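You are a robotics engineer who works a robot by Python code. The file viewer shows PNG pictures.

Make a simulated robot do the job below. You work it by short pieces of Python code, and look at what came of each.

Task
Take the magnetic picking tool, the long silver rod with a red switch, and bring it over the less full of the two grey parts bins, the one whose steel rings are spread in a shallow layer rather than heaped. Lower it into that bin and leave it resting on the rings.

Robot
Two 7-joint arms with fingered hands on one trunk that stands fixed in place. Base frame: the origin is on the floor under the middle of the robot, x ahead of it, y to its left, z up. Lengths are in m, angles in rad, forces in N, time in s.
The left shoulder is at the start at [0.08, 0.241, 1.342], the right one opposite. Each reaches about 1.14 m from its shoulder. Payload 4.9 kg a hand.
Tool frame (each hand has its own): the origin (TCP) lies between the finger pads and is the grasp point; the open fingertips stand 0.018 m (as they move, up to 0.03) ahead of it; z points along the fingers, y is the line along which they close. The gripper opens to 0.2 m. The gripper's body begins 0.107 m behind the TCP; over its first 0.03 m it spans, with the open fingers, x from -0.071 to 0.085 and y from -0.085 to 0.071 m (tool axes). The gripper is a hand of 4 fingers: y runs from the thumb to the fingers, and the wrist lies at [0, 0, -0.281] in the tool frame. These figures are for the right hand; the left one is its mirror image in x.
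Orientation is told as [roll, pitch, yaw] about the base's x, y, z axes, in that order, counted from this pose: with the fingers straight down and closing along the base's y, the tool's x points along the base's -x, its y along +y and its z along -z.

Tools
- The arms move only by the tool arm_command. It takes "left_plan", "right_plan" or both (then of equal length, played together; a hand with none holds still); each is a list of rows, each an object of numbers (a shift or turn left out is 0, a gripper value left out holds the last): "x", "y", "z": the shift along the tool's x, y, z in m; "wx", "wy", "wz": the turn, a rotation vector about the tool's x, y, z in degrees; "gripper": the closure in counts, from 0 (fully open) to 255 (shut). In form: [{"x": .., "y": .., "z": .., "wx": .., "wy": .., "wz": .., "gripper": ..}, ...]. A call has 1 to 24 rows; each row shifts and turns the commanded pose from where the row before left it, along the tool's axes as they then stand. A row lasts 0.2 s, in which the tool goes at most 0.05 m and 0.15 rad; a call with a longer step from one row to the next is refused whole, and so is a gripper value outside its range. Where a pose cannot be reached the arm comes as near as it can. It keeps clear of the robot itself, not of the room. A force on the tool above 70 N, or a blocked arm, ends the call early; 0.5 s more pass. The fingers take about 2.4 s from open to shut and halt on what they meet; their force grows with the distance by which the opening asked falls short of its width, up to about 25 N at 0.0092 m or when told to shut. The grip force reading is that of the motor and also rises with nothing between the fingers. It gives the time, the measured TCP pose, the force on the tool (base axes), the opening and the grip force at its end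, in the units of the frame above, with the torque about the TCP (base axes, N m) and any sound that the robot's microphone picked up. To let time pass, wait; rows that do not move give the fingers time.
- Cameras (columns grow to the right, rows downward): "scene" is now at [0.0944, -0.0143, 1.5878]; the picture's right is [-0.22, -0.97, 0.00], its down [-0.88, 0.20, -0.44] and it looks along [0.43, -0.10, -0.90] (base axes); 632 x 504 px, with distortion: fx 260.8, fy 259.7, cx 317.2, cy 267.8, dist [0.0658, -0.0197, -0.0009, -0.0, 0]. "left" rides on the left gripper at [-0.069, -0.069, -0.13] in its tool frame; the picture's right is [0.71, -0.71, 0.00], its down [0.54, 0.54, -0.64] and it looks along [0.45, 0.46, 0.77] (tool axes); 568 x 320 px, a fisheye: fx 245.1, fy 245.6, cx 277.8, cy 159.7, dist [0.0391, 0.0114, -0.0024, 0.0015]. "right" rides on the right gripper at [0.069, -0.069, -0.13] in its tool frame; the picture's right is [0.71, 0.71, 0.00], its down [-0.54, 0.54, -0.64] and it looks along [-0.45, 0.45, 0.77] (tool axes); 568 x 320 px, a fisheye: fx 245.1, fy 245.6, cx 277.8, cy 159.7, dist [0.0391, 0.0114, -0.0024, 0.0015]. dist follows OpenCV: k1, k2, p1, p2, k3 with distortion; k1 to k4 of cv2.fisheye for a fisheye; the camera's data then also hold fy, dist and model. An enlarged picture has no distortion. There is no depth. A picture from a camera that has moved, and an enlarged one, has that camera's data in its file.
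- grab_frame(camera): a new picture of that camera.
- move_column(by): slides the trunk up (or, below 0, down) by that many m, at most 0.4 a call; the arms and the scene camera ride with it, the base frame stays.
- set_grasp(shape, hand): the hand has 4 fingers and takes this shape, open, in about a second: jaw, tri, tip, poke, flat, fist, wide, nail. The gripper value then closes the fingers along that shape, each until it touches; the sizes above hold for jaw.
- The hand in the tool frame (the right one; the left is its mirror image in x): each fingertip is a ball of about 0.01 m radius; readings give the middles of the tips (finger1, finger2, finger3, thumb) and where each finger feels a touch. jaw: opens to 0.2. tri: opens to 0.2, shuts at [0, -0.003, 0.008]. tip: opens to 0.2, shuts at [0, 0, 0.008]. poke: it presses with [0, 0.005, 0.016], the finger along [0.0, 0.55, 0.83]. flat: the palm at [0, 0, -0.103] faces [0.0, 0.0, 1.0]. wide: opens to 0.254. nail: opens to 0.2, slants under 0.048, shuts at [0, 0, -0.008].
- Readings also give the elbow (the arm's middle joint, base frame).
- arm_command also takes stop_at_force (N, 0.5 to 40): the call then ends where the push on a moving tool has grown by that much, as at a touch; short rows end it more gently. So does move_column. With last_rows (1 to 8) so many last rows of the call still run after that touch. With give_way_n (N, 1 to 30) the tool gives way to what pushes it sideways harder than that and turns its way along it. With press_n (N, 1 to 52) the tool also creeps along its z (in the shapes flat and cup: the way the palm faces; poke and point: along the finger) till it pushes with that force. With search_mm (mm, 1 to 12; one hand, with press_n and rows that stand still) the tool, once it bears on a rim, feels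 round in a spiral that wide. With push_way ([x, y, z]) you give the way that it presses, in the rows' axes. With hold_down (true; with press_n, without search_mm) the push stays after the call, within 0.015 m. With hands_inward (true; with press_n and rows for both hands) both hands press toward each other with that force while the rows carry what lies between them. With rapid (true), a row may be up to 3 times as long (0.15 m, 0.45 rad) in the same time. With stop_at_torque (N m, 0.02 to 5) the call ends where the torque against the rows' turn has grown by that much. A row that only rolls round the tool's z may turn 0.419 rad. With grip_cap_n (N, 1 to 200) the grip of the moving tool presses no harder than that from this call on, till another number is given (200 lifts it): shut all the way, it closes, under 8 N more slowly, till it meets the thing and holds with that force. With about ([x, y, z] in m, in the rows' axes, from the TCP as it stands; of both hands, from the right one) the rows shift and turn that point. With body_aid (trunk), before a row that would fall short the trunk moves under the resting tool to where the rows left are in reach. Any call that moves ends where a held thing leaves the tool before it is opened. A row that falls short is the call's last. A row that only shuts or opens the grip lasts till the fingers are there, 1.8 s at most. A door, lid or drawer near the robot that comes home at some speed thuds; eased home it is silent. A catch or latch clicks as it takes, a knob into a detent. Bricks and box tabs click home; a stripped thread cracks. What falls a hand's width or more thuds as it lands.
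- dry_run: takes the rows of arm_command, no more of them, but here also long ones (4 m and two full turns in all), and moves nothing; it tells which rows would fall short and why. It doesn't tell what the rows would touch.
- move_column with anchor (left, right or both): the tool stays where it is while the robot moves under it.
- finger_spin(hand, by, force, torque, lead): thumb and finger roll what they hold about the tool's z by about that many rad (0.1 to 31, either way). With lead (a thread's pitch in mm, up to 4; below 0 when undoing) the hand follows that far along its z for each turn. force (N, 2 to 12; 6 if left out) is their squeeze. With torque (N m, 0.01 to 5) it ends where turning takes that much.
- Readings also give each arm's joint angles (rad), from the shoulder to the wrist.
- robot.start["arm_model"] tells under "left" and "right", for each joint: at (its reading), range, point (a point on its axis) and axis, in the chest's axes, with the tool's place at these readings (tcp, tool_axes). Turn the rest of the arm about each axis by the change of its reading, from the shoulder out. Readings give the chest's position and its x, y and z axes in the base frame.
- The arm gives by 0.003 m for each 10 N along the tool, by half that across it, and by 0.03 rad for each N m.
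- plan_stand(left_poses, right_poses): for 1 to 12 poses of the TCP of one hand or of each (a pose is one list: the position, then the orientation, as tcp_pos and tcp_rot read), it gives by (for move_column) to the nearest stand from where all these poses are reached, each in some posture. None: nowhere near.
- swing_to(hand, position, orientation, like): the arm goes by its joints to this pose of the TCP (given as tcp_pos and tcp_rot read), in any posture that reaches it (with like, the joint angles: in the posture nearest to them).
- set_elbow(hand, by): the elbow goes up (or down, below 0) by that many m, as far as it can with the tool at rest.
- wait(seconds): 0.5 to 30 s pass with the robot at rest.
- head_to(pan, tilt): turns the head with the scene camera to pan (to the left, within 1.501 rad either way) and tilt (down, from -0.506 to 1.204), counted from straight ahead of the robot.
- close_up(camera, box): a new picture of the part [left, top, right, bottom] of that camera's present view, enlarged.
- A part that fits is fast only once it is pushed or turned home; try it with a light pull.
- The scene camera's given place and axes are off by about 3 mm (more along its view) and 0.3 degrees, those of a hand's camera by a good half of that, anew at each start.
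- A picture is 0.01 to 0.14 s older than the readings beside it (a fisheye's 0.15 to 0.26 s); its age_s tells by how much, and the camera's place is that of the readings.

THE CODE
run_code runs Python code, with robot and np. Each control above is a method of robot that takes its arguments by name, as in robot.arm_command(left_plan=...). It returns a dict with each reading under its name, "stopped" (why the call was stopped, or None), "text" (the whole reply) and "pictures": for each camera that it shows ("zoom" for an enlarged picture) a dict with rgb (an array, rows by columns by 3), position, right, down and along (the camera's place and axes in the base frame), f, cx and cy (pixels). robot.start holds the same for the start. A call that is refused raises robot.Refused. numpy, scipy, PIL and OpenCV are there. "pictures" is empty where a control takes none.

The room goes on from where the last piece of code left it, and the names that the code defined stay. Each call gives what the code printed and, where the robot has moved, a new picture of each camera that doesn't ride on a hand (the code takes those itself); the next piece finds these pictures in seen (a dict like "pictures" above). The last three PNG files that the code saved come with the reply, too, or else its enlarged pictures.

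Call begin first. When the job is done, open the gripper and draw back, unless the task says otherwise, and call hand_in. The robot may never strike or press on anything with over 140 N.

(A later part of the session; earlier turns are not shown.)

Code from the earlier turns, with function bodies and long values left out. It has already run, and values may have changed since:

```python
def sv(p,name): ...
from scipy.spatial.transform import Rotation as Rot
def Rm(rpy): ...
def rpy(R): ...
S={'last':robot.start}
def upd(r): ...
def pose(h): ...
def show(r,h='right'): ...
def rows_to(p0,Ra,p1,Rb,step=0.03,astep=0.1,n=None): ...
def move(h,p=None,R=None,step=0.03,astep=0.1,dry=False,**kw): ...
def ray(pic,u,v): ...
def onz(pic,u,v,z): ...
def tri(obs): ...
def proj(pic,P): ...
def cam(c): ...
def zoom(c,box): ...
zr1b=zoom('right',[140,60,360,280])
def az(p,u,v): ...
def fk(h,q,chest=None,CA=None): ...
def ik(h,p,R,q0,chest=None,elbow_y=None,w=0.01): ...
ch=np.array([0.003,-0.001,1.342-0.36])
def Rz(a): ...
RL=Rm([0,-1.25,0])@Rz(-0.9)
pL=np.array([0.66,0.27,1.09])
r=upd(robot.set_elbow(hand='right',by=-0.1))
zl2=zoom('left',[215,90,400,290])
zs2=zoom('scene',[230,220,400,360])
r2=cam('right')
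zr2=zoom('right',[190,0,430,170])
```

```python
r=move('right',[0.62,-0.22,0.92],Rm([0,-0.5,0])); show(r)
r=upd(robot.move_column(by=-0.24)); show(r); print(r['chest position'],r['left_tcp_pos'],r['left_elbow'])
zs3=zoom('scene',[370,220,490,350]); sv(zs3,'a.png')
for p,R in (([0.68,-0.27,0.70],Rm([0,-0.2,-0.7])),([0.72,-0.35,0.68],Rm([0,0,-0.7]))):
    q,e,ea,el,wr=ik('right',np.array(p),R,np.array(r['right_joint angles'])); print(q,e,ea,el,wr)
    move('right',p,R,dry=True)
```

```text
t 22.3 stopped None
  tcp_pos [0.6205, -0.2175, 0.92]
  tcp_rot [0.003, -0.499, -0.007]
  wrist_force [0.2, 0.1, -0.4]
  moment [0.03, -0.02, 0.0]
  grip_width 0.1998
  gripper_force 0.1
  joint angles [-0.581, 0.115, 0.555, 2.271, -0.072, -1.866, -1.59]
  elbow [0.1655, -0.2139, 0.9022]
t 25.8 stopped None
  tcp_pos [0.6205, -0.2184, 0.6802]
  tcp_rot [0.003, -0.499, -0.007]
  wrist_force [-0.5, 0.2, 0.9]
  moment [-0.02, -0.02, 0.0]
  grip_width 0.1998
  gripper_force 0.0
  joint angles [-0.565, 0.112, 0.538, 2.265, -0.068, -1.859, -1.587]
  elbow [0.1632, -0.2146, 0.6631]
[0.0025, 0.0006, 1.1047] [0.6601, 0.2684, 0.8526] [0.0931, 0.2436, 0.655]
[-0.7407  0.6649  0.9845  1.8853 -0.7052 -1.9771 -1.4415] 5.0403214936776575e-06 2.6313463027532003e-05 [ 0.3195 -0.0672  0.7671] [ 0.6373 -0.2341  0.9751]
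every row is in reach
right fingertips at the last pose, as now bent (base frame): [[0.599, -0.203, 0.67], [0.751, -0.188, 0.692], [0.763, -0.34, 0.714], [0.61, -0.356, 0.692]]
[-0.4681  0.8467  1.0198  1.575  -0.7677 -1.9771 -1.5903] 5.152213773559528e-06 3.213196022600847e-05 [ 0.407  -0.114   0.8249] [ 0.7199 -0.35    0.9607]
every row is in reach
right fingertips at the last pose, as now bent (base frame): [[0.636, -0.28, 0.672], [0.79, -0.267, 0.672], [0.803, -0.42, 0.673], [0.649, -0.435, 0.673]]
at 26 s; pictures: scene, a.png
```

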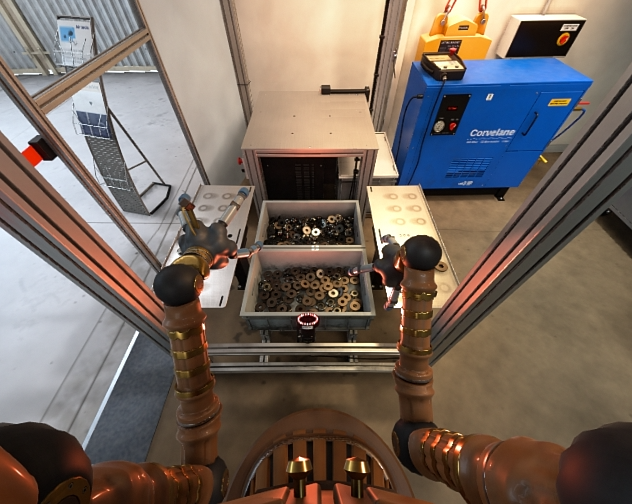

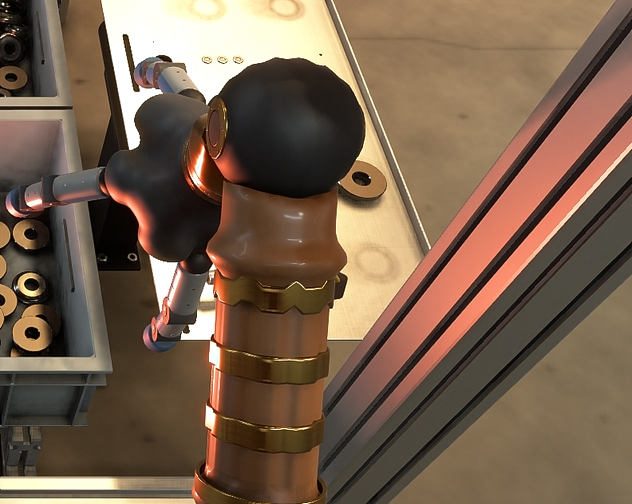

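```python
r=upd(robot.move_column(by=0.1)); show(r)
r=move('right',[0.70,-0.25,0.68],Rm([0,-0.1,-0.7])); show(r)
ra=cam('right'); sv(ra,'r.png')
print(proj(ra,[[0.63,-0.366,0.51],[0.9,-0.34,0.51]]))
```

```text
t 27.6 stopped None
  tcp_pos [0.6206, -0.2195, 0.7792]
  tcp_rot [0.002, -0.495, -0.006]
  wrist_force [-1.2, -0.4, 0.3]
  moment [-0.01, 0.04, -0.01]
  grip_width 0.1998
  gripper_force 0.1
  joint angles [-0.564, 0.117, 0.539, 2.269, -0.07, -1.866, -1.59]
  elbow [0.1666, -0.2122, 0.7623]
t 29.6 stopped None
  tcp_pos [0.6999, -0.2498, 0.6817]
  tcp_rot [-0.001, -0.105, -0.699]
  wrist_force [0.0, 0.1, -0.2]
  moment [-0.02, -0.01, -0.03]
  grip_width 0.1998
  gripper_force 0.0
  joint angles [-0.468, 0.452, 0.602, 1.67, -0.333, -1.936, -1.107]
  elbow [0.2922, -0.1603, 0.8138]
[[194.0025  -6.5598]
 [224.6424 161.5676]]
at 30 s; pictures: scene, r.png
```

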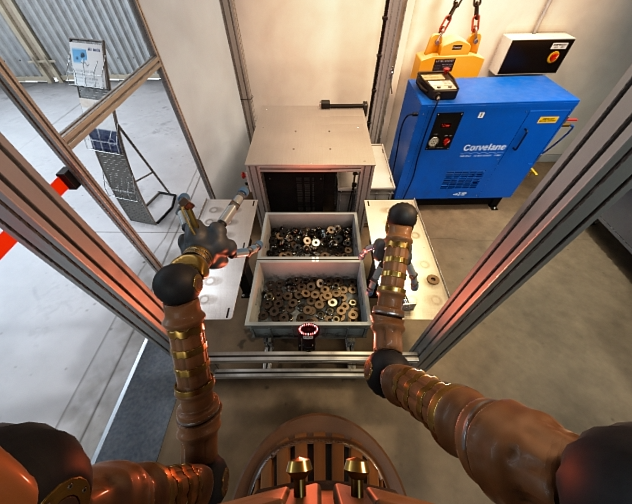

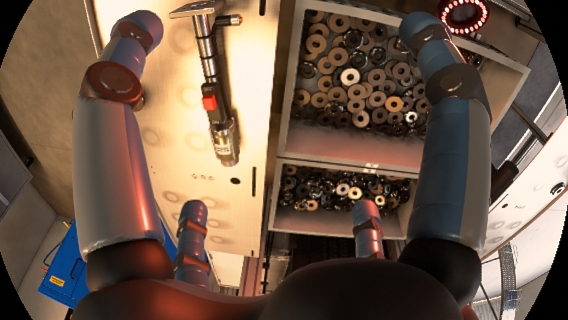

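```python
za=zoom('right',[130,0,310,180]); sv(za,'a.png')
r=move('right',[0.70,-0.37,0.68],Rm([0,-0.1,-0.7])); show(r)
rb=cam('right'); sv(rb,'r.png')
zb=zoom('right',[205,0,385,180]); sv(zb,'b.png')
```

```text
t 31.0 stopped None
  tcp_pos [0.7026, -0.3694, 0.6799]
  tcp_rot [0.005, -0.102, -0.699]
  wrist_force [1.3, -0.1, 0.2]
  moment [-0.01, -0.03, 0.06]
  grip_width 0.1998
  gripper_force 0.1
  joint angles [-0.276, 0.489, 0.635, 1.623, -0.332, -1.906, -1.318]
  elbow [0.3173, -0.1967, 0.8221]
at 31 s; pictures: scene, a.png, r.png, b.png
```

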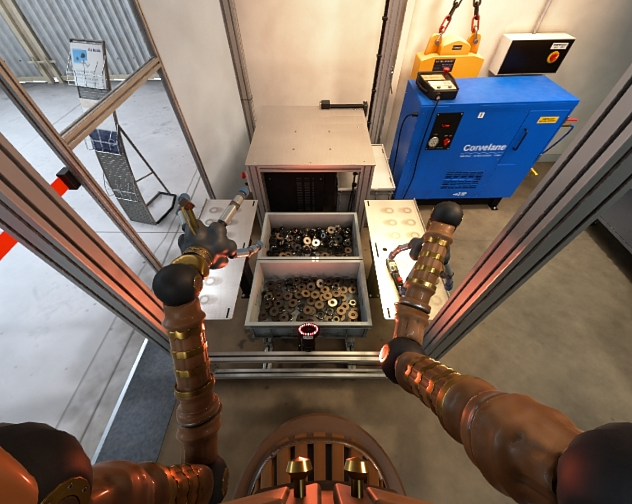

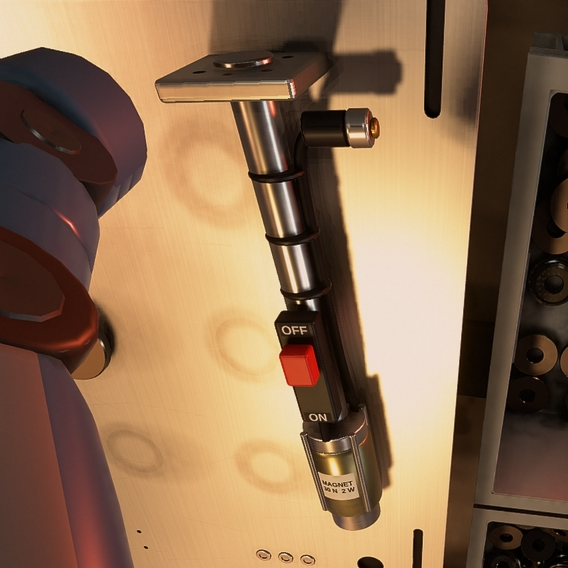

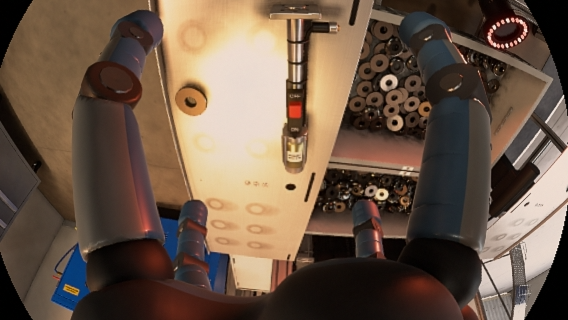

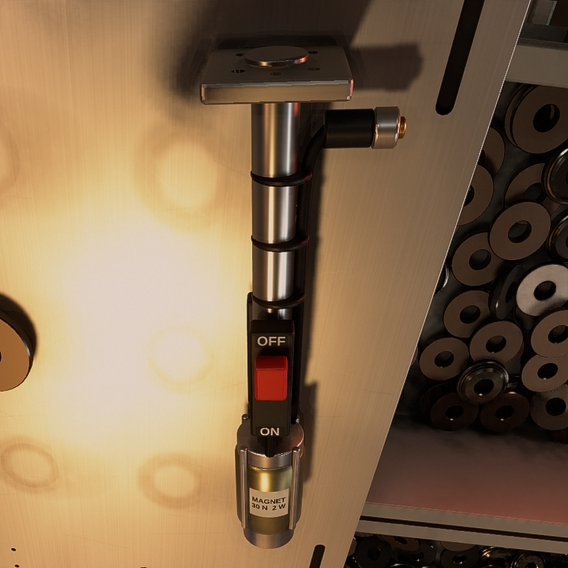

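```python
pts={'flange top R':((156,85),(201,87)),'flange top L':((294,82),(353,84)),'flange disc':((243,59),(277,56)),
'conn':((376,127),(402,127)),'OFF':((294,330),(271,341)),'ON':((318,417),(270,432)),'red':((298,369),(271,383)),
'label':((339,488),(269,503)),'slot end':((432,114),(443,111)),'slot2':((418,532),(319,547)),
'housing c1':((276,323),(251,333)),'housing c2':((313,323),(293,333)),'tie1':((272,181),(273,184)),'tie2':((286,243),(273,249)),'tip top':((357,529),(268,547))}
for k,(a,b) in pts.items(): print(k,tri([(za,*a),(zb,*b)]))
for n,a,b in (('rod w',(251,140),(298,140)),('rod w2',(252,270),(294,270)),('cable',(252,270),(306,270)),('head',(236,470),(303,470)),('tip',(243,535),(294,535))):
    A=onz(zb,*a,0.51);B=onz(zb,*b,0.51);print(n,A,B,np.linalg.norm(A-B))
print('ring',onz(rb,191,100,0.495))
zc=zoom('right',[255,70,335,150]); sv(zc,'a.png')
zs4=zoom('scene',[360,240,440,320]); sv(zs4,'b.png')
```

```text
flange top R (array([ 0.6519, -0.3941,  0.5227]), [0.0, 0.0])
flange top L (array([ 0.6459, -0.3386,  0.521 ]), [0.0, 0.0])
flange disc (array([ 0.6442, -0.3671,  0.4966]), [0.0002, 0.0002])
conn (array([ 0.6639, -0.312 ,  0.4942]), [0.0002, 0.0002])
OFF (array([ 0.7562, -0.3542,  0.5162]), [0.0002, 0.0002])
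ON (array([ 0.812 , -0.3472,  0.5154]), [0.0, 0.0])
red (array([ 0.7741, -0.3516,  0.5253]), [0.0, 0.0])
label (array([ 0.8709, -0.3401,  0.5111]), [0.0007, 0.0007])
slot end (array([ 0.6621, -0.2905,  0.4667]), [0.0002, 0.0002])
slot2 (array([ 0.9508, -0.2921,  0.4686]), [0.0004, 0.0004])
housing c1 (array([ 0.7547, -0.3643,  0.5134]), [0.0003, 0.0003])
housing c2 (array([ 0.7516, -0.344 ,  0.5147]), [0.0003, 0.0003])
tie1 (array([ 0.6909, -0.3623,  0.4957]), [0.0002, 0.0002])
tie2 (array([ 0.7184, -0.3586,  0.4985]), [0.0002, 0.0002])
tip top (array([ 0.9243, -0.3339,  0.498 ]), [0.0001, 0.0001])
rod w [ 0.6707 -0.3739  0.51  ] [ 0.6688 -0.355   0.51  ] 0.018965688687769613
rod w2 [ 0.7242 -0.3674  0.51  ] [ 0.7221 -0.3481  0.51  ] 0.01939101473987109
cable [ 0.7242 -0.3674  0.51  ] [ 0.7214 -0.3426  0.51  ] 0.024899567441972966
head [ 0.8469 -0.3631  0.51  ] [ 0.8414 -0.3237  0.51  ] 0.039783907630872264
tip [ 0.9024 -0.3532  0.51  ] [ 0.8973 -0.3202  0.51  ] 0.033395001158805844
ring [ 0.7897 -0.5088  0.495 ]
at 31 s; pictures: a.png, b.png
```

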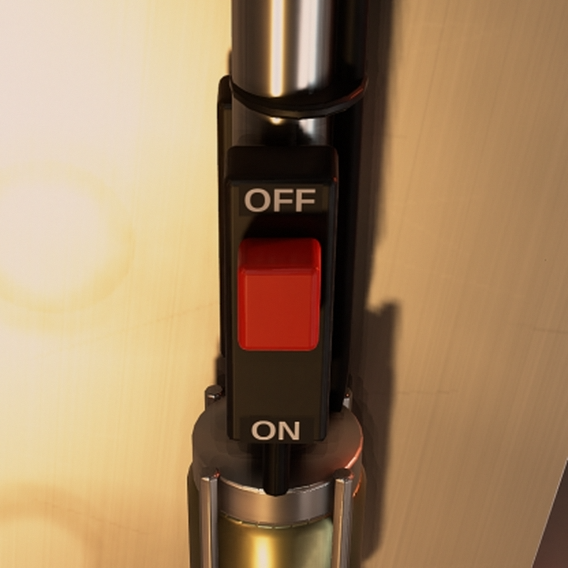

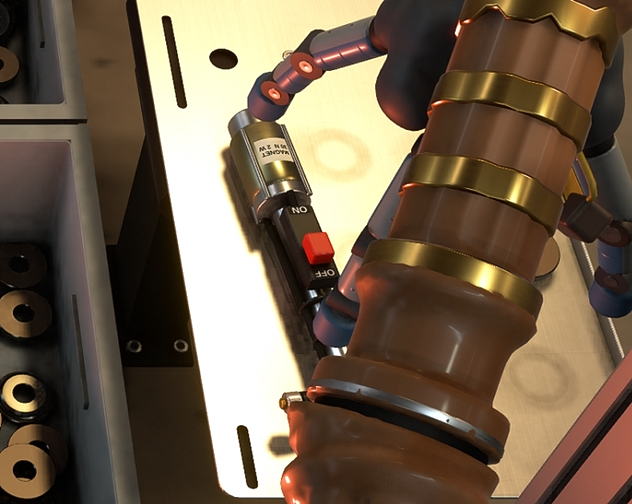

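```python
print('head rear',onz(zb,271,452,0.508),onz(zb,238,440,0.491),onz(zb,303,440,0.491))
r=upd(robot.arm_command(right_plan=[{'gripper':200}])); show(r); print(r['right_fingertips'])
sv(cam('right'),'r.png')
p,R=pose('right'); lc=cam('left'); uv=proj(lc,p+[0,0,0.05])[0]; print(uv)
sc=cam('scene'); uv2=proj(sc,p+[0,0,0.05])[0]
sv(zoom('scene',[int(uv2[0]-50),int(uv2[1]-50),int(uv2[0]+50),int(uv2[1]+50)]),'b.png'); sv(lc,'l.png')
```

```text
head rear [ 0.832  -0.3441  0.508 ] [ 0.8392 -0.3637  0.491 ] [ 0.8338 -0.3246  0.491 ]
t 34.1 stopped None
  tcp_pos [0.7025, -0.3689, 0.6799]
  tcp_rot [0.005, -0.102, -0.698]
  wrist_force [-0.4, 1.0, -0.3]
  moment [0.0, -0.01, 0.01]
  grip_width 0.0423
  gripper_force 0.1
  joint angles [-0.278, 0.487, 0.634, 1.625, -0.333, -1.904, -1.316]
  elbow [0.3177, -0.1981, 0.8237]
[[0.0179, -0.0001, 0.0015], [-0.0004, 0.0166, 0.0019], [-0.018, 0.0, 0.0019], [0.0003, -0.024, 0.0042]]
[524.0946 210.3292]
at 34 s; pictures: scene, r.png, b.png, l.png
```

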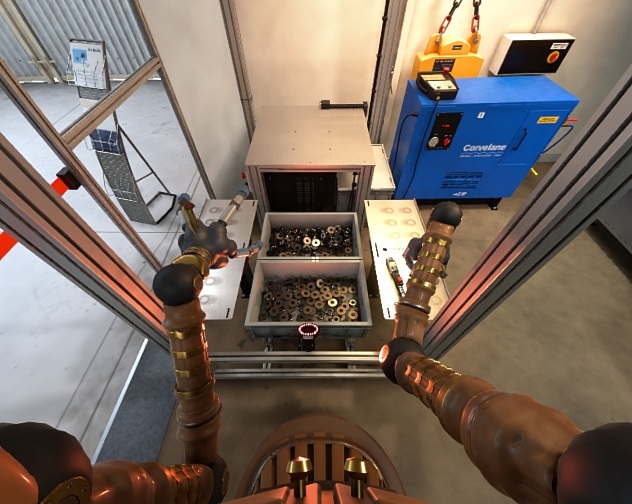

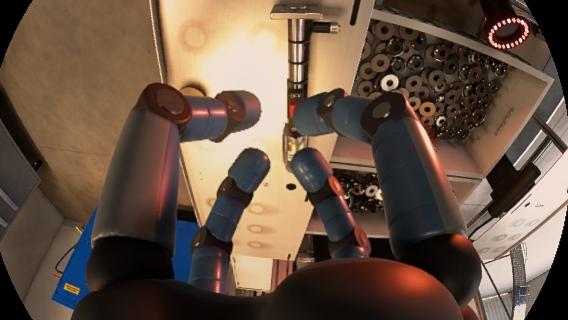

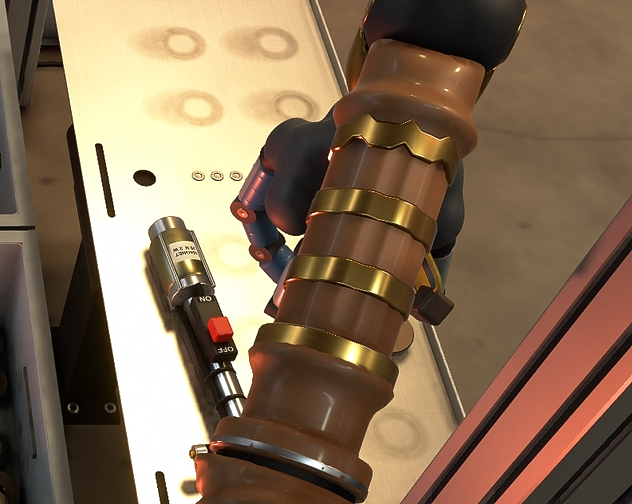

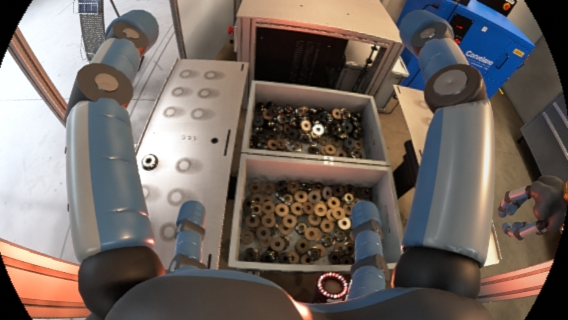

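```python
def tips(h='right'):
    p,R=pose(h); return np.array(S['last'][h+'_fingertips'])@R.T+p
c=cam('right'); print(proj(c,tips()))
sv(zoom('left',[490,170,568,250]),'a.png')
for g in (170,140,110):
    r=upd(robot.arm_command(right_plan=[{'gripper':g}])); print(g,r['right_grip_width'],r['right_fingertips'])
    c=cam('right'); print(proj(c,tips()))
    if g==170: sv(c,'b.png')
sv(c,'r.png')
```

```text
[[297.1625 128.0278]
 [293.8651 157.445 ]
 [259.5843 158.2353]
 [251.3938 119.9861]]
170 0.0663 [[0.0422, -0.0005, 0.0086], [0.0002, 0.0425, 0.0076], [-0.0424, -0.0004, 0.0077], [-0.0002, -0.0425, 0.0084]]
[[324.2266  99.0229]
 [316.6611 170.5942]
 [238.5766 170.3415]
 [229.7499  99.6817]]
140 0.09 [[0.054, 0.0, 0.0075], [0.0001, 0.0542, 0.0077], [-0.0549, 0.0006, 0.0073], [-0.0007, -0.0552, 0.0088]]
[[339.5326  88.6645]
 [325.6419 178.1623]
 [229.8326 179.4377]
 [213.8134  87.5236]]
110 0.113 [[0.0663, -0.0006, 0.008], [0.0008, 0.0666, 0.0083], [-0.0662, 0.0001, 0.0082], [0.0002, -0.067, 0.0076]]
[[354.2849  75.2906]
 [335.1384 184.6726]
 [221.4055 185.1173]
 [199.3116  75.4497]]
at 37 s; pictures: scene, a.png, b.png, r.png
```

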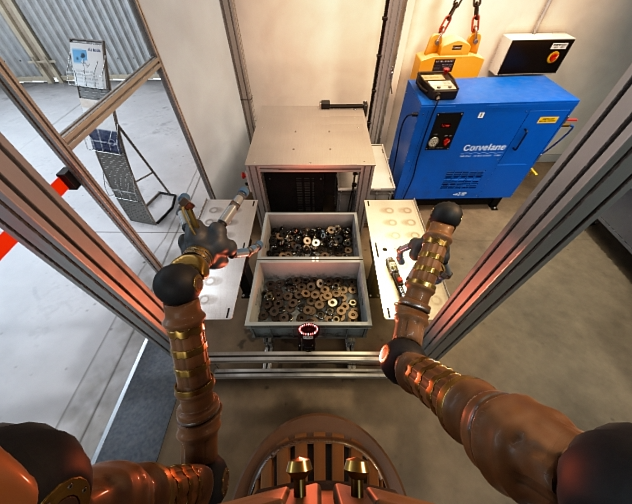

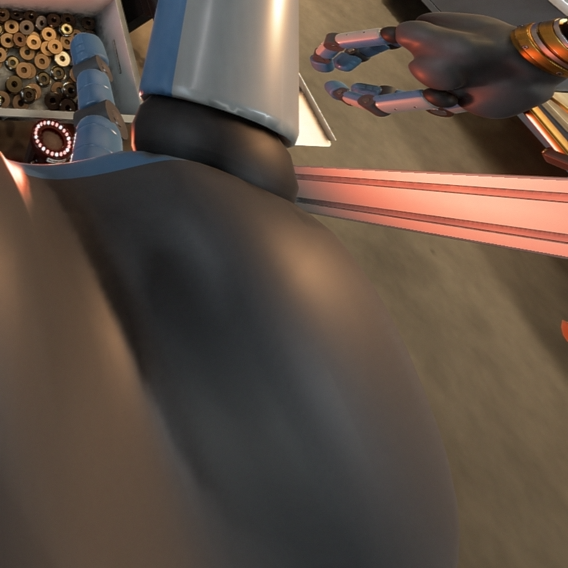

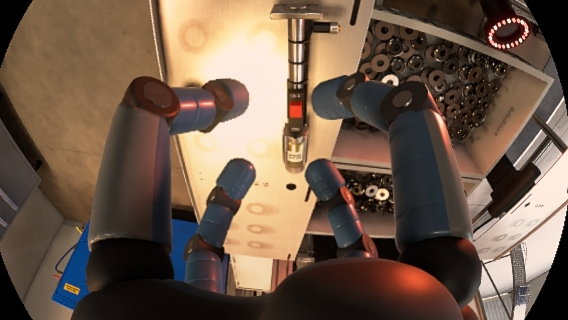

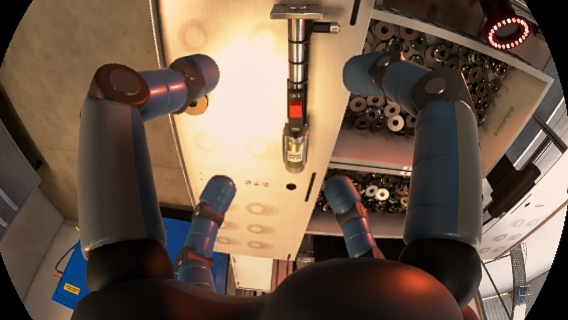

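```python
yaw=np.radians(6.8)
ax=np.array([np.cos(yaw),np.sin(yaw),0]); lat=np.array([-np.sin(yaw),np.cos(yaw),0])
# tilt so that the fingers point a little toward -y
RG=Rot.from_rotvec(-0.1*ax).as_matrix()@Rm([0,0,yaw-np.pi/4]); print(RG[:,2])
G=np.array([0.783,-0.3485,0.497])
for p in (G-0.09*RG[:,2],G):
    q,e,ea,el,wr=ik('right',p,RG,np.array(S['last']['right_joint angles'])); print(q,e,ea,el,wr)
r=upd(robot.arm_command(right_plan=[{'gripper':130}]))
r=move('right',G-0.09*RG[:,2],RG,step=0.02); show(r)
rc=cam('right'); sv(rc,'r.png')
zc=zoom('right',[190,0,370,180]); sv(zc,'a.png')
print(proj(rc,[G,[0.7741,-0.3516,0.5253],[0.8709,-0.3401,0.5111]]))
```

```text
[ 0.0118 -0.0991 -0.995 ]
[-0.204   0.65    0.5731  1.0975 -0.4267 -1.6188 -1.2124] 4.255845072121481e-06 9.175708803603626e-06 [ 0.3787 -0.2014  0.868 ] [ 0.7786 -0.3117  0.8659]
[-0.1289  0.6749  0.5683  0.821  -0.4402 -1.3847 -1.1695] 9.340606882580189e-06 1.8964935313570948e-05 [ 0.389  -0.2225  0.8756] [ 0.7796 -0.3207  0.7763]
t 39.8 stopped None
  tcp_pos [0.7789, -0.3392, 0.5843]
  tcp_rot [-0.072, -0.07, -0.669]
  wrist_force [0.2, 0.6, 0.3]
  moment [-0.03, 0.01, -0.02]
  grip_width 0.0985
  gripper_force 0.0
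  joint angles [-0.218, 0.646, 0.592, 1.115, -0.435, -1.627, -1.216]
  elbow [0.3738, -0.1975, 0.8664]
[[277.0304  93.9246]
 [271.2858  97.771 ]
 [274.5509 171.5371]]
at 40 s; pictures: scene, r.png, a.png
```

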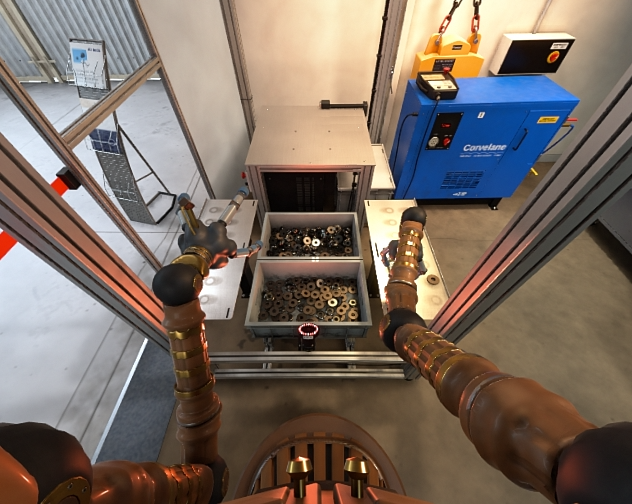

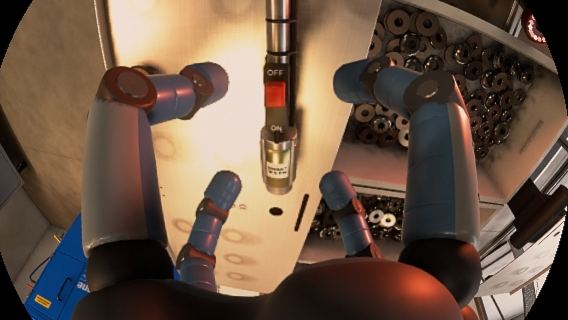

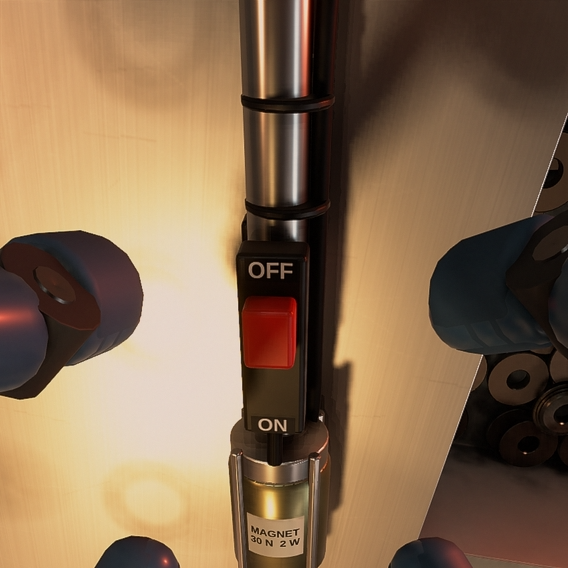

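```python
for k,c in (('OFF',(270,270)),('ON',(272,425)),('label',(276,537)),('red',(268,339))):
    a,b=pts[k]; print(k,tri([(za,*a),(zb,*b),(zc,*c)]),tri([(zb,*b),(zc,*c)]),tri([(za,*a),(zc,*c)]))
print('rod',onz(zc,243,150,0.493),onz(zc,308,150,0.493),onz(zc,333,150,0.493))
print('head rear',onz(zc,276,463,0.508))
print('hole',tri([(ra,235,181),(rb,291,187),(rc,276,211)]))
print(tips())
```

```text
OFF (array([ 0.7541, -0.3527,  0.5191]), [0.0006, 0.0016, 0.002]) (array([ 0.7566, -0.3526,  0.5131]), [0.0017, 0.0017]) (array([ 0.7507, -0.3504,  0.5264]), [0.0, 0.0])
ON (array([ 0.8098, -0.346 ,  0.5177]), [0.0005, 0.0014, 0.0018]) (array([ 0.8185, -0.3456,  0.5051]), [0.0014, 0.0014]) (array([ 0.8046, -0.344 ,  0.5248]), [0.0002, 0.0002])
label (array([ 0.868 , -0.3388,  0.5136]), [0.0012, 0.0017, 0.0023]) (array([ 0.9008, -0.3365,  0.4777]), [0.0006, 0.0006]) (array([ 0.8601, -0.3367,  0.5221]), [0.0009, 0.0009])
red (array([ 0.7722, -0.3504,  0.5275]), [0.0004, 0.0014, 0.0018]) (array([ 0.7762, -0.3502,  0.5202]), [0.0014, 0.0014]) (array([ 0.7683, -0.3483,  0.5342]), [0.0, 0.0])
rod [ 0.7276 -0.3648  0.493 ] [ 0.725  -0.3449  0.493 ] [ 0.724  -0.3374  0.493 ]
head rear [ 0.8326 -0.3411  0.508 ]
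hole (array([ 0.9892, -0.3313,  0.4762]), [0.001, 0.0015, 0.0025])
[[ 0.7336 -0.3045  0.5723]
 [ 0.8162 -0.2947  0.5719]
 [ 0.8238 -0.3755  0.5807]
 [ 0.7425 -0.386   0.5814]]
at 40 s; pictures: none, as the robot has not moved
```

```python
G=np.array([0.783,-0.3455,0.497])
r=move('right',G-0.04*RG[:,2],RG,step=0.015); show(r)
sv(cam('right'),'a.png')
r=move('right',G+0.014*RG[:,2],RG,step=0.003,stop_at_force=3); print(r['text']); print(tips())
rd=cam('right'); sv(rd,'r.png')
```

```text
t 41.0 stopped None
  tcp_pos [0.7845, -0.3442, 0.5369]
  tcp_rot [-0.07, -0.069, -0.66]
  wrist_force [-0.3, 0.5, 0.0]
  moment [-0.01, -0.02, 0.0]
  grip_width 0.0985
  gripper_force 0.0
  joint angles [-0.18, 0.653, 0.581, 0.979, -0.429, -1.506, -1.199]
  elbow [0.3776, -0.2088, 0.8662]
t: 44.8
left_tcp_pos: [0.6614, 0.2689, 0.9512]
left_tcp_rot: [-1.166, -0.628, 1.322]
left_wrist_force: [1.1, -0.2, 0.3]
left_moment: [0.03, 0.04, 0.01]
left_grip_width: 0.1997
left_gripper_force: 0.1
left_shape: jaw
left_fingertips: [[-0.1102, -0.0007, 0.0072], [0.0011, 0.1105, 0.0077], [0.1104, 0.0002, 0.0081], [0.0001, -0.1098, 0.0078]]
left_joint angles: [0.023, -0.059, 0.066, 2.503, 0.096, -1.196, 2.412]
left_elbow: [0.094, 0.2444, 0.7499]
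right_tcp_pos: [0.783, -0.3469, 0.4948]
right_tcp_rot: [-0.067, -0.068, -0.66]
right_wrist_force: [0.3, 1.0, 1.6]
right_moment: [0.05, -0.05, 0.0]
right_grip_width: 0.0984
right_gripper_force: 0.1
right_shape: jaw
right_fingertips: [[0.0577, -0.0003, 0.008], [-0.0008, 0.0588, 0.0083], [-0.0573, -0.0001, 0.0077], [-0.0003, -0.0589, 0.0072]]
right_touch: [-, [0.0062, 0.0592, 0.02], -, -]
right_joint angles: [-0.138, 0.667, 0.569, 0.841, -0.431, -1.395, -1.173]
right_elbow: [0.3828, -0.22, 0.8726]
right joints allow a turn about the tool's z of: [4.363, -1.92]
trunk travel left (down, up): [-0.219, 0.621]
chest position: [0.0059, 0.0009, 1.2026]
chest axes: [[1.0, 0.0, -0.0037], [0.0, 1.0, 0.0], [0.0037, 0.0, 1.0]]
head pan, tilt: [0.0, 0.902]
stopped in row 17 (right hand): the force on the tool changed by as much as was asked; the commanded pose now lies on the row's line, as far along as the tool got
[[ 0.7374 -0.3126  0.4829]
 [ 0.8199 -0.302   0.4827]
 [ 0.8282 -0.3828  0.491 ]
 [ 0.7471 -0.394   0.4916]]
at 45 s; pictures: scene, a.png, r.png
```

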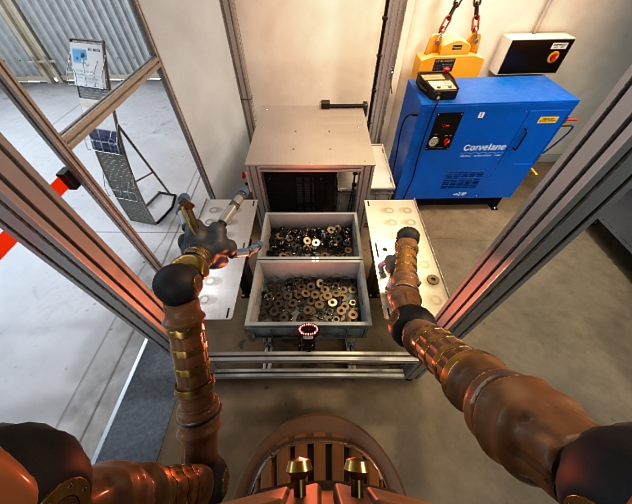

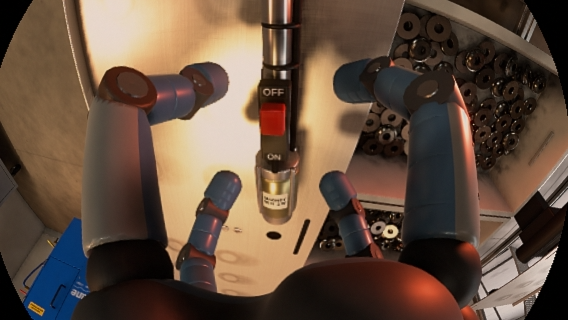

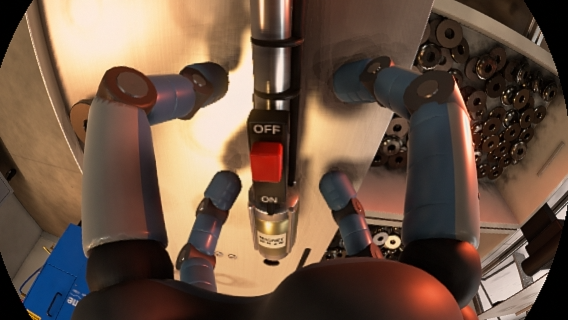

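```python
p,R=pose('right')
r=upd(robot.arm_command(right_plan=[{'z':-0.003},{'z':-0.003},{}])); show(r)
r=upd(robot.arm_command(right_plan=[{'gripper':145},{'gripper':160},{'gripper':175},{},{}])); show(r); print(r['right_fingertips'],r.get('right_touch'))
sv(cam('right'),'r.png')
```

```text
t 45.4 stopped None
  tcp_pos [0.7805, -0.3448, 0.4991]
  tcp_rot [-0.07, -0.068, -0.659]
  wrist_force [-0.1, 0.2, -0.1]
  moment [0.02, 0.01, 0.01]
  grip_width 0.0985
  gripper_force 0.0
  joint angles [-0.147, 0.66, 0.569, 0.869, -0.429, -1.415, -1.176]
  elbow [0.3792, -0.2175, 0.8682]
t 47.9 stopped None
  tcp_pos [0.7806, -0.3446, 0.4987]
  tcp_rot [-0.07, -0.068, -0.659]
  wrist_force [-0.5, -0.4, -0.3]
  moment [-0.03, -0.03, 0.01]
  grip_width 0.0633
  gripper_force 0.1
  joint angles [-0.147, 0.66, 0.569, 0.867, -0.429, -1.414, -1.175]
  elbow [0.3825, -0.2173, 0.8692]
[[0.0418, 0.0007, 0.0088], [-0.0001, 0.0419, 0.008], [-0.0418, -0.0011, 0.0083], [-0.0002, -0.0404, 0.0082]] None
at 48 s; pictures: scene, r.png
```

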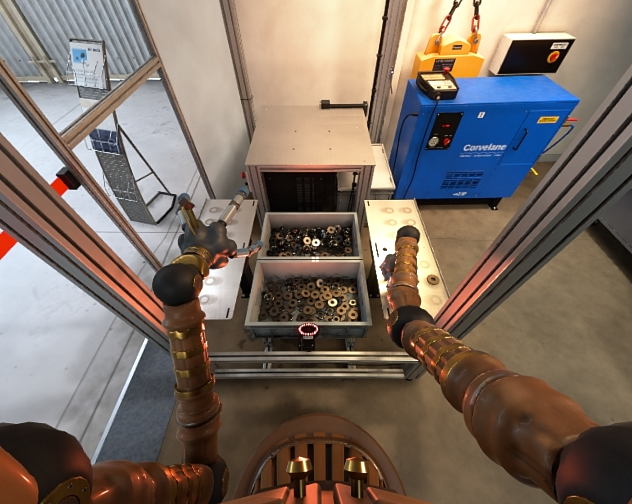

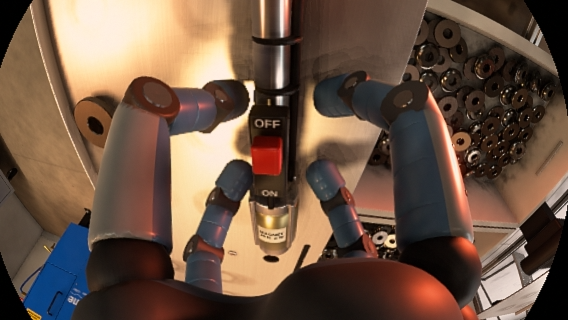

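```python
p,R=pose('right')
r=move('right',p-0.003*lat+0.003*ax+[0,0,0.001],R); show(r)
sv(cam('right'),'a.png')
r=upd(robot.arm_command(right_plan=[{'gripper':185},{'gripper':195},{'gripper':210},{'gripper':255},{},{},{}])); show(r); print(r['right_fingertips'],r.get('right_touch'))
sv(cam('right'),'r.png'); sv(zoom('right',[200,70,360,230]),'b.png')
```

```text
t 49.1 stopped None
  tcp_pos [0.7832, -0.3479, 0.5017]
  tcp_rot [-0.07, -0.068, -0.659]
  wrist_force [-0.8, 1.4, 0.1]
  moment [-0.01, -0.02, -0.02]
  grip_width 0.0629
  gripper_force 0.0
  joint angles [-0.138, 0.672, 0.565, 0.852, -0.433, -1.41, -1.176]
  elbow [0.384, -0.2228, 0.8734]
t 51.8 stopped None
  tcp_pos [0.7837, -0.3472, 0.5015]
  tcp_rot [-0.074, -0.057, -0.661]
  wrist_force [1.9, 1.4, 0.0]
  moment [0.08, 0.34, 0.05]
  grip_width 0.0511
  gripper_force 24.7
  joint angles [-0.133, 0.679, 0.565, 0.838, -0.436, -1.414, -1.176]
  elbow [0.3859, -0.223, 0.8766]
[[0.0202, 0.0064, 0.0005], [0.0039, 0.022, 0.0018], [-0.0241, -0.003, 0.0034], [-0.0004, -0.0277, 0.0047]] [[0.0168, 0.0017, 0.0048], [-0.0005, 0.0183, 0.0109], [-0.0194, 0.001, 0.0009], [0.0055, -0.0259, 0.0103]]
at 52 s; pictures: scene, a.png, r.png, b.png
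```

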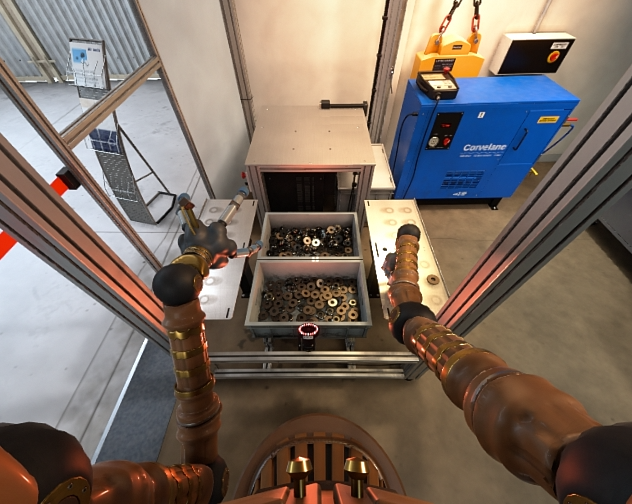

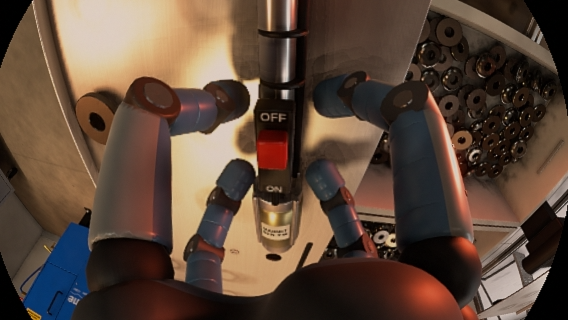

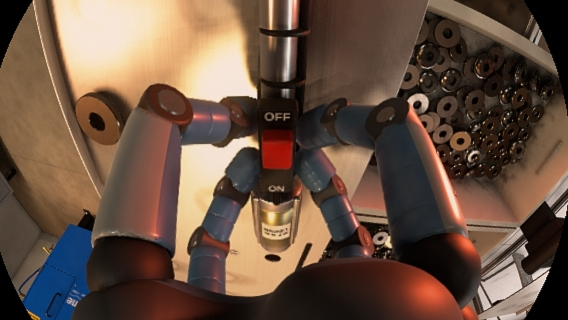

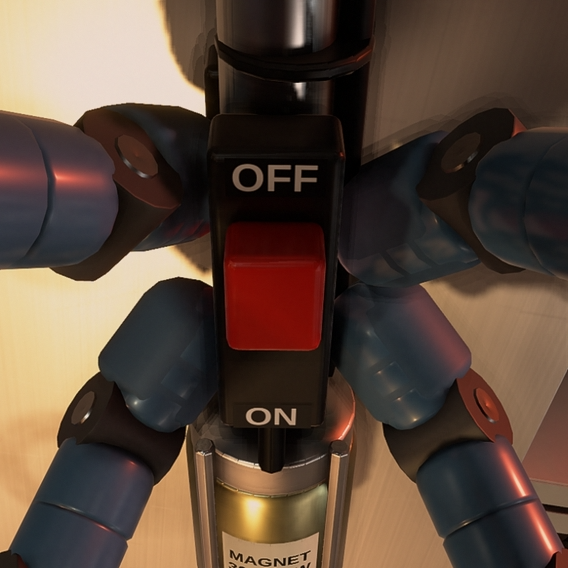

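```python
g0=cam('right')
p,R=pose('right')
r=move('right',p+[0,0,0.03],RG,step=0.005); show(r)
r=upd(robot.wait(seconds=1)); show(r); print(r['right_fingertips'],r.get('right_touch'))
g1=cam('right'); sv(g1,'r.png'); sv(zoom('scene',[360,235,450,325]),'b.png')
```

```text
t 53.5 stopped None
  tcp_pos [0.784, -0.3449, 0.5311]
  tcp_rot [-0.066, -0.08, -0.663]
  wrist_force [-0.1, 0.9, -8.8]
  moment [0.01, 0.07, 0.02]
  grip_width 0.0504
  gripper_force 25.2
  joint angles [-0.168, 0.644, 0.564, 0.974, -0.417, -1.487, -1.19]
  elbow [0.3755, -0.2112, 0.8664]
t 54.5 stopped None
  tcp_pos [0.785, -0.3479, 0.5312]
  tcp_rot [-0.066, -0.078, -0.663]
  wrist_force [-1.0, -0.6, -8.9]
  moment [0.01, 0.04, 0.01]
  grip_width 0.05
  gripper_force 24.8
  joint angles [-0.166, 0.648, 0.562, 0.972, -0.417, -1.489, -1.19]
  elbow [0.3765, -0.21, 0.8653]
[[0.0223, 0.003, 0.0028], [0.0042, 0.0234, 0.0041], [-0.0221, -0.0011, 0.0007], [0.0006, -0.0242, 0.0019]] [[0.0188, -0.0012, 0.0095], [-0.0003, 0.0197, 0.0134], [-0.0173, 0.0034, 0.0056], [0.0054, -0.0202, 0.0028]]
at 55 s; pictures: scene, r.png, b.png
```

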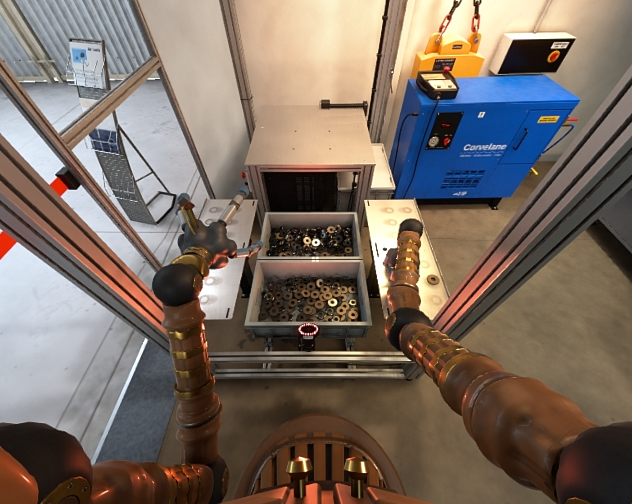

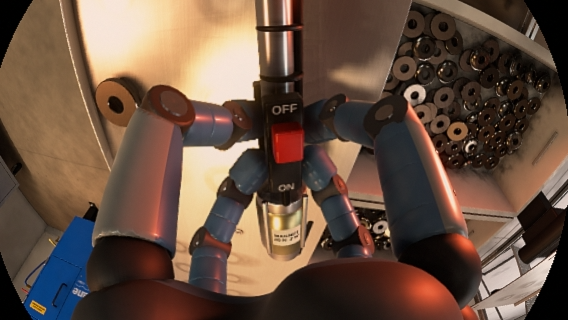

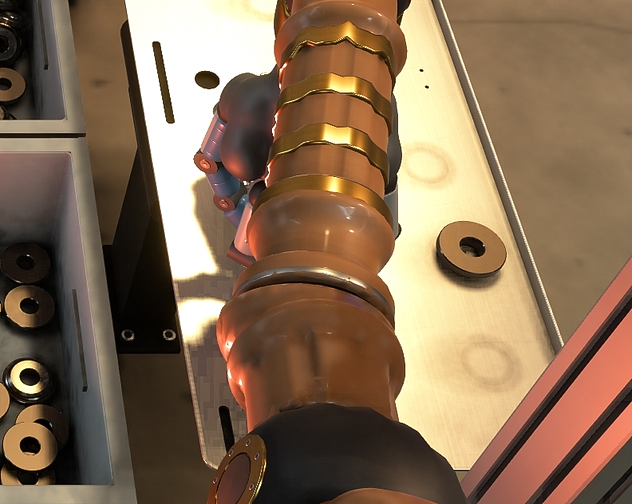

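```python
p,R=pose('right')
r=move('right',p+[0,0,0.06],RG,step=0.01); show(r)
r=upd(robot.wait(seconds=1.5)); show(r); print(r['right_fingertips'],r.get('right_touch'))
g2=cam('right'); sv(g2,'r.png'); sv(zoom('right',[200,70,360,230]),'b.png'); sv(cam('left'),'l.png')
```

```text
t 56.2 stopped None
  tcp_pos [0.7837, -0.3473, 0.59]
  tcp_rot [-0.069, -0.072, -0.671]
  wrist_force [0.1, 0.3, -9.6]
  moment [-0.01, 0.04, -0.01]
  grip_width 0.0499
  gripper_force 25.0
  joint angles [-0.188, 0.648, 0.55, 1.119, -0.414, -1.639, -1.21]
  elbow [0.3776, -0.2055, 0.8676]
t 57.7 stopped None
  tcp_pos [0.7841, -0.3462, 0.5924]
  tcp_rot [-0.07, -0.073, -0.672]
  wrist_force [0.1, 0.0, -8.7]
  moment [-0.01, 0.05, -0.04]
  grip_width 0.0499
  gripper_force 25.2
  joint angles [-0.187, 0.649, 0.548, 1.115, -0.415, -1.637, -1.21]
  elbow [0.3763, -0.2083, 0.8643]
[[0.0223, 0.003, 0.0028], [0.0042, 0.0234, 0.0041], [-0.0216, 0.0, 0.002], [-0.0003, -0.0245, 0.0028]] [[0.0196, -0.0017, 0.0104], [-0.0009, 0.0201, 0.0128], [-0.018, 0.0042, 0.0052], [0.0054, -0.0201, 0.0027]]
at 58 s; pictures: scene, r.png, b.png, l.png
```

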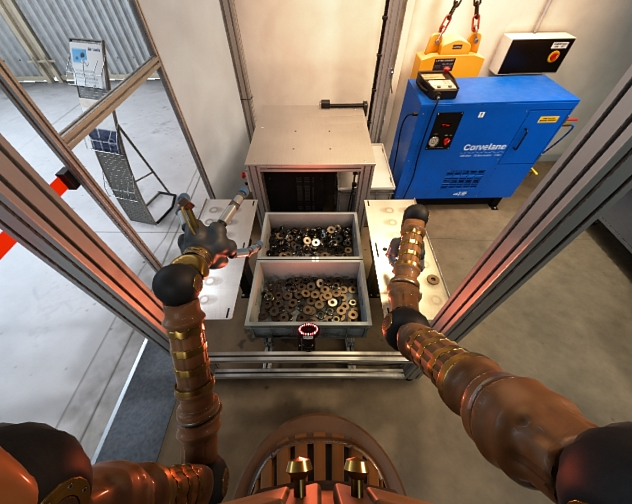

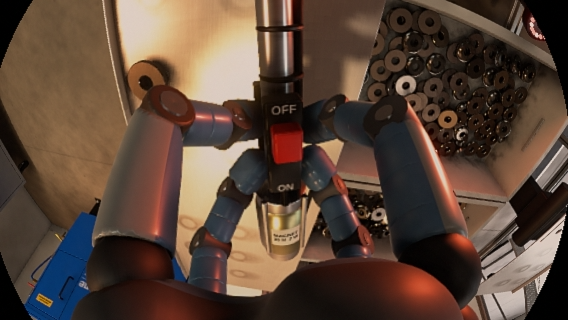

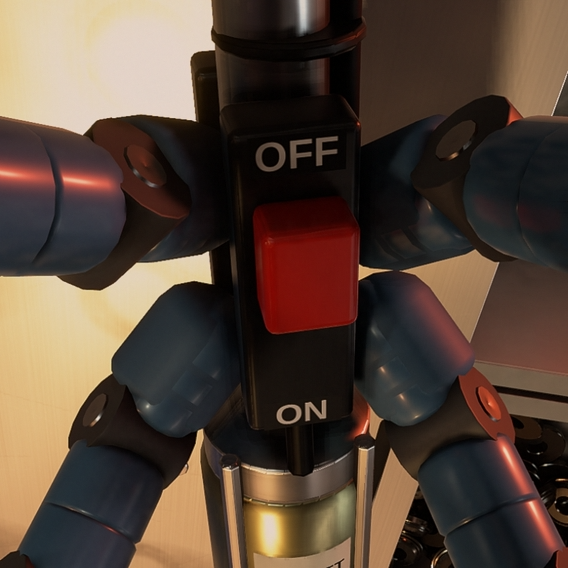

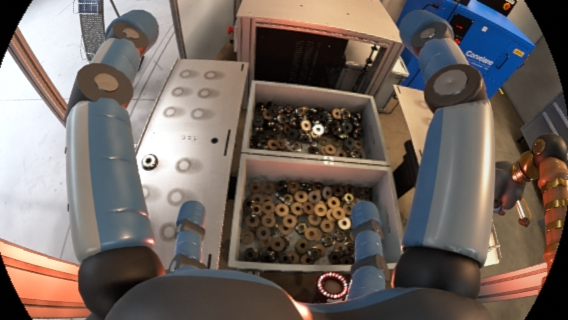

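```python
def Ry(a): return Rot.from_euler('y',a).as_matrix()
Rflat=Rm([0,0,-np.pi/2-np.pi/4])
RR=Ry(-0.25)@Rflat; print(RR[:,2])
q=np.array(S['last']['right_joint angles'])
for p,R,c in (([0.79,-0.08,0.60],RG,None),([0.80,-0.03,0.60],RR,None),([0.80,-0.03,0.38],RR,ch),([0.80,-0.03,0.2],RR,ch)):
    q,e,ea,el,wr=ik('right',np.array(p),R,q,c); print(q,round(e,4),el,wr)
r=move('right',[0.79,-0.08,0.60],RG,step=0.015); show(r); print(r['right_fingertips'])
sv(cam('right'),'r.png')
move('right',[0.80,-0.03,0.60],RR,astep=0.075,dry=True)
```

```text
[ 0.2474  0.     -0.9689]
[-0.5069  0.726   0.5098  0.9878 -0.4312 -1.6372 -0.825 ] 0.0 [ 0.3748 -0.1011  0.8894] [ 0.7866 -0.0522  0.8793]
[-0.8185  0.6999  0.9294  1.2009 -0.537  -1.4018  0.7558] 0.0 [ 0.3158 -0.0393  0.8739] [ 0.7306 -0.03    0.872 ]
[-0.8139  0.7015  0.9294  1.1846 -0.5384 -1.3935  0.7596] 0.0 [ 0.3159 -0.0408  0.6573] [ 0.7306 -0.03    0.652 ]
[-0.5436  0.757   0.8637  0.5008 -0.6543 -0.8884  0.9355] 0.0 [ 0.3764 -0.0997  0.6765] [ 0.7305 -0.03    0.472 ]
t 62.6 stopped None
  tcp_pos [0.7893, -0.0793, 0.5989]
  tcp_rot [-0.076, -0.071, -0.663]
  wrist_force [-0.3, 0.2, -9.3]
  moment [0.0, 0.07, 0.03]
  grip_width 0.05
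  gripper_force 24.9
  joint angles [-0.511, 0.717, 0.508, 1.002, -0.429, -1.644, -0.824]
  elbow [0.3686, -0.0996, 0.8868]
[[0.0223, 0.003, 0.0028], [0.0043, 0.0226, 0.003], [-0.0218, -0.0005, 0.0023], [-0.0003, -0.0245, 0.0028]]
every row is in reach
right fingertips at the last pose, as now bent (base frame): [[0.817, -0.018, 0.601], [0.819, -0.045, 0.601], [0.784, -0.046, 0.593], [0.783, -0.014, 0.593]]
at 63 s; pictures: scene, r.png
```

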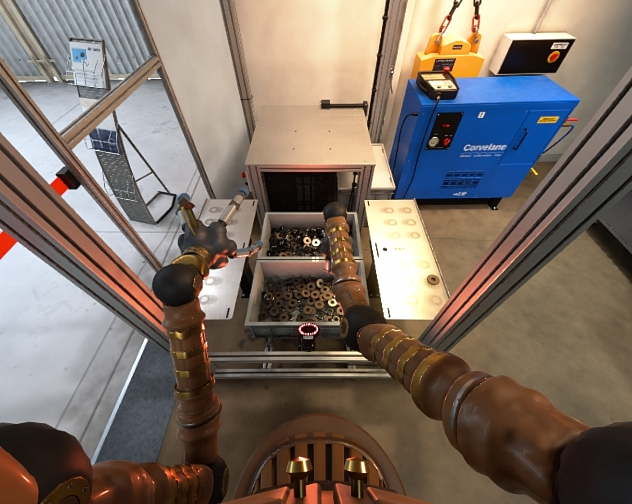

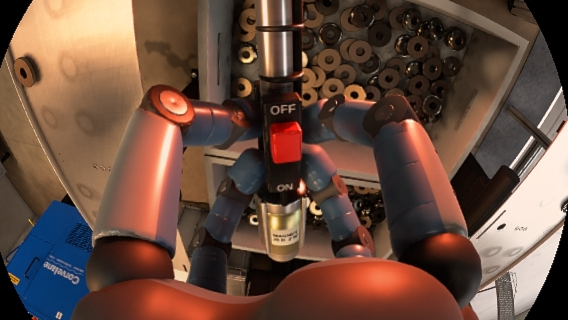

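```python
r=move('right',[0.80,-0.03,0.60],RR,astep=0.075); show(r); print(r['right_fingertips'])
sv(cam('right'),'r.png'); lc=cam('left'); sv(lc,'l.png')
zl3=zoom('left',[215,120,425,300]); sv(zl3,'a.png')
```

```text
t 67.7 stopped None
  tcp_pos [0.8001, -0.0309, 0.6003]
  tcp_rot [0.183, 0.175, -2.342]
  wrist_force [-0.8, -0.4, -8.2]
  moment [0.03, 0.04, 0.01]
  grip_width 0.0503
  gripper_force 24.1
  joint angles [-0.81, 0.682, 0.902, 1.211, -0.517, -1.408, 0.766]
  elbow [0.3112, -0.0462, 0.8687]
[[0.0223, 0.003, 0.0028], [0.0043, 0.0226, 0.003], [-0.0227, -0.0008, 0.0016], [-0.0001, -0.0248, 0.0035]]
at 68 s; pictures: scene, r.png, l.png, a.png
```

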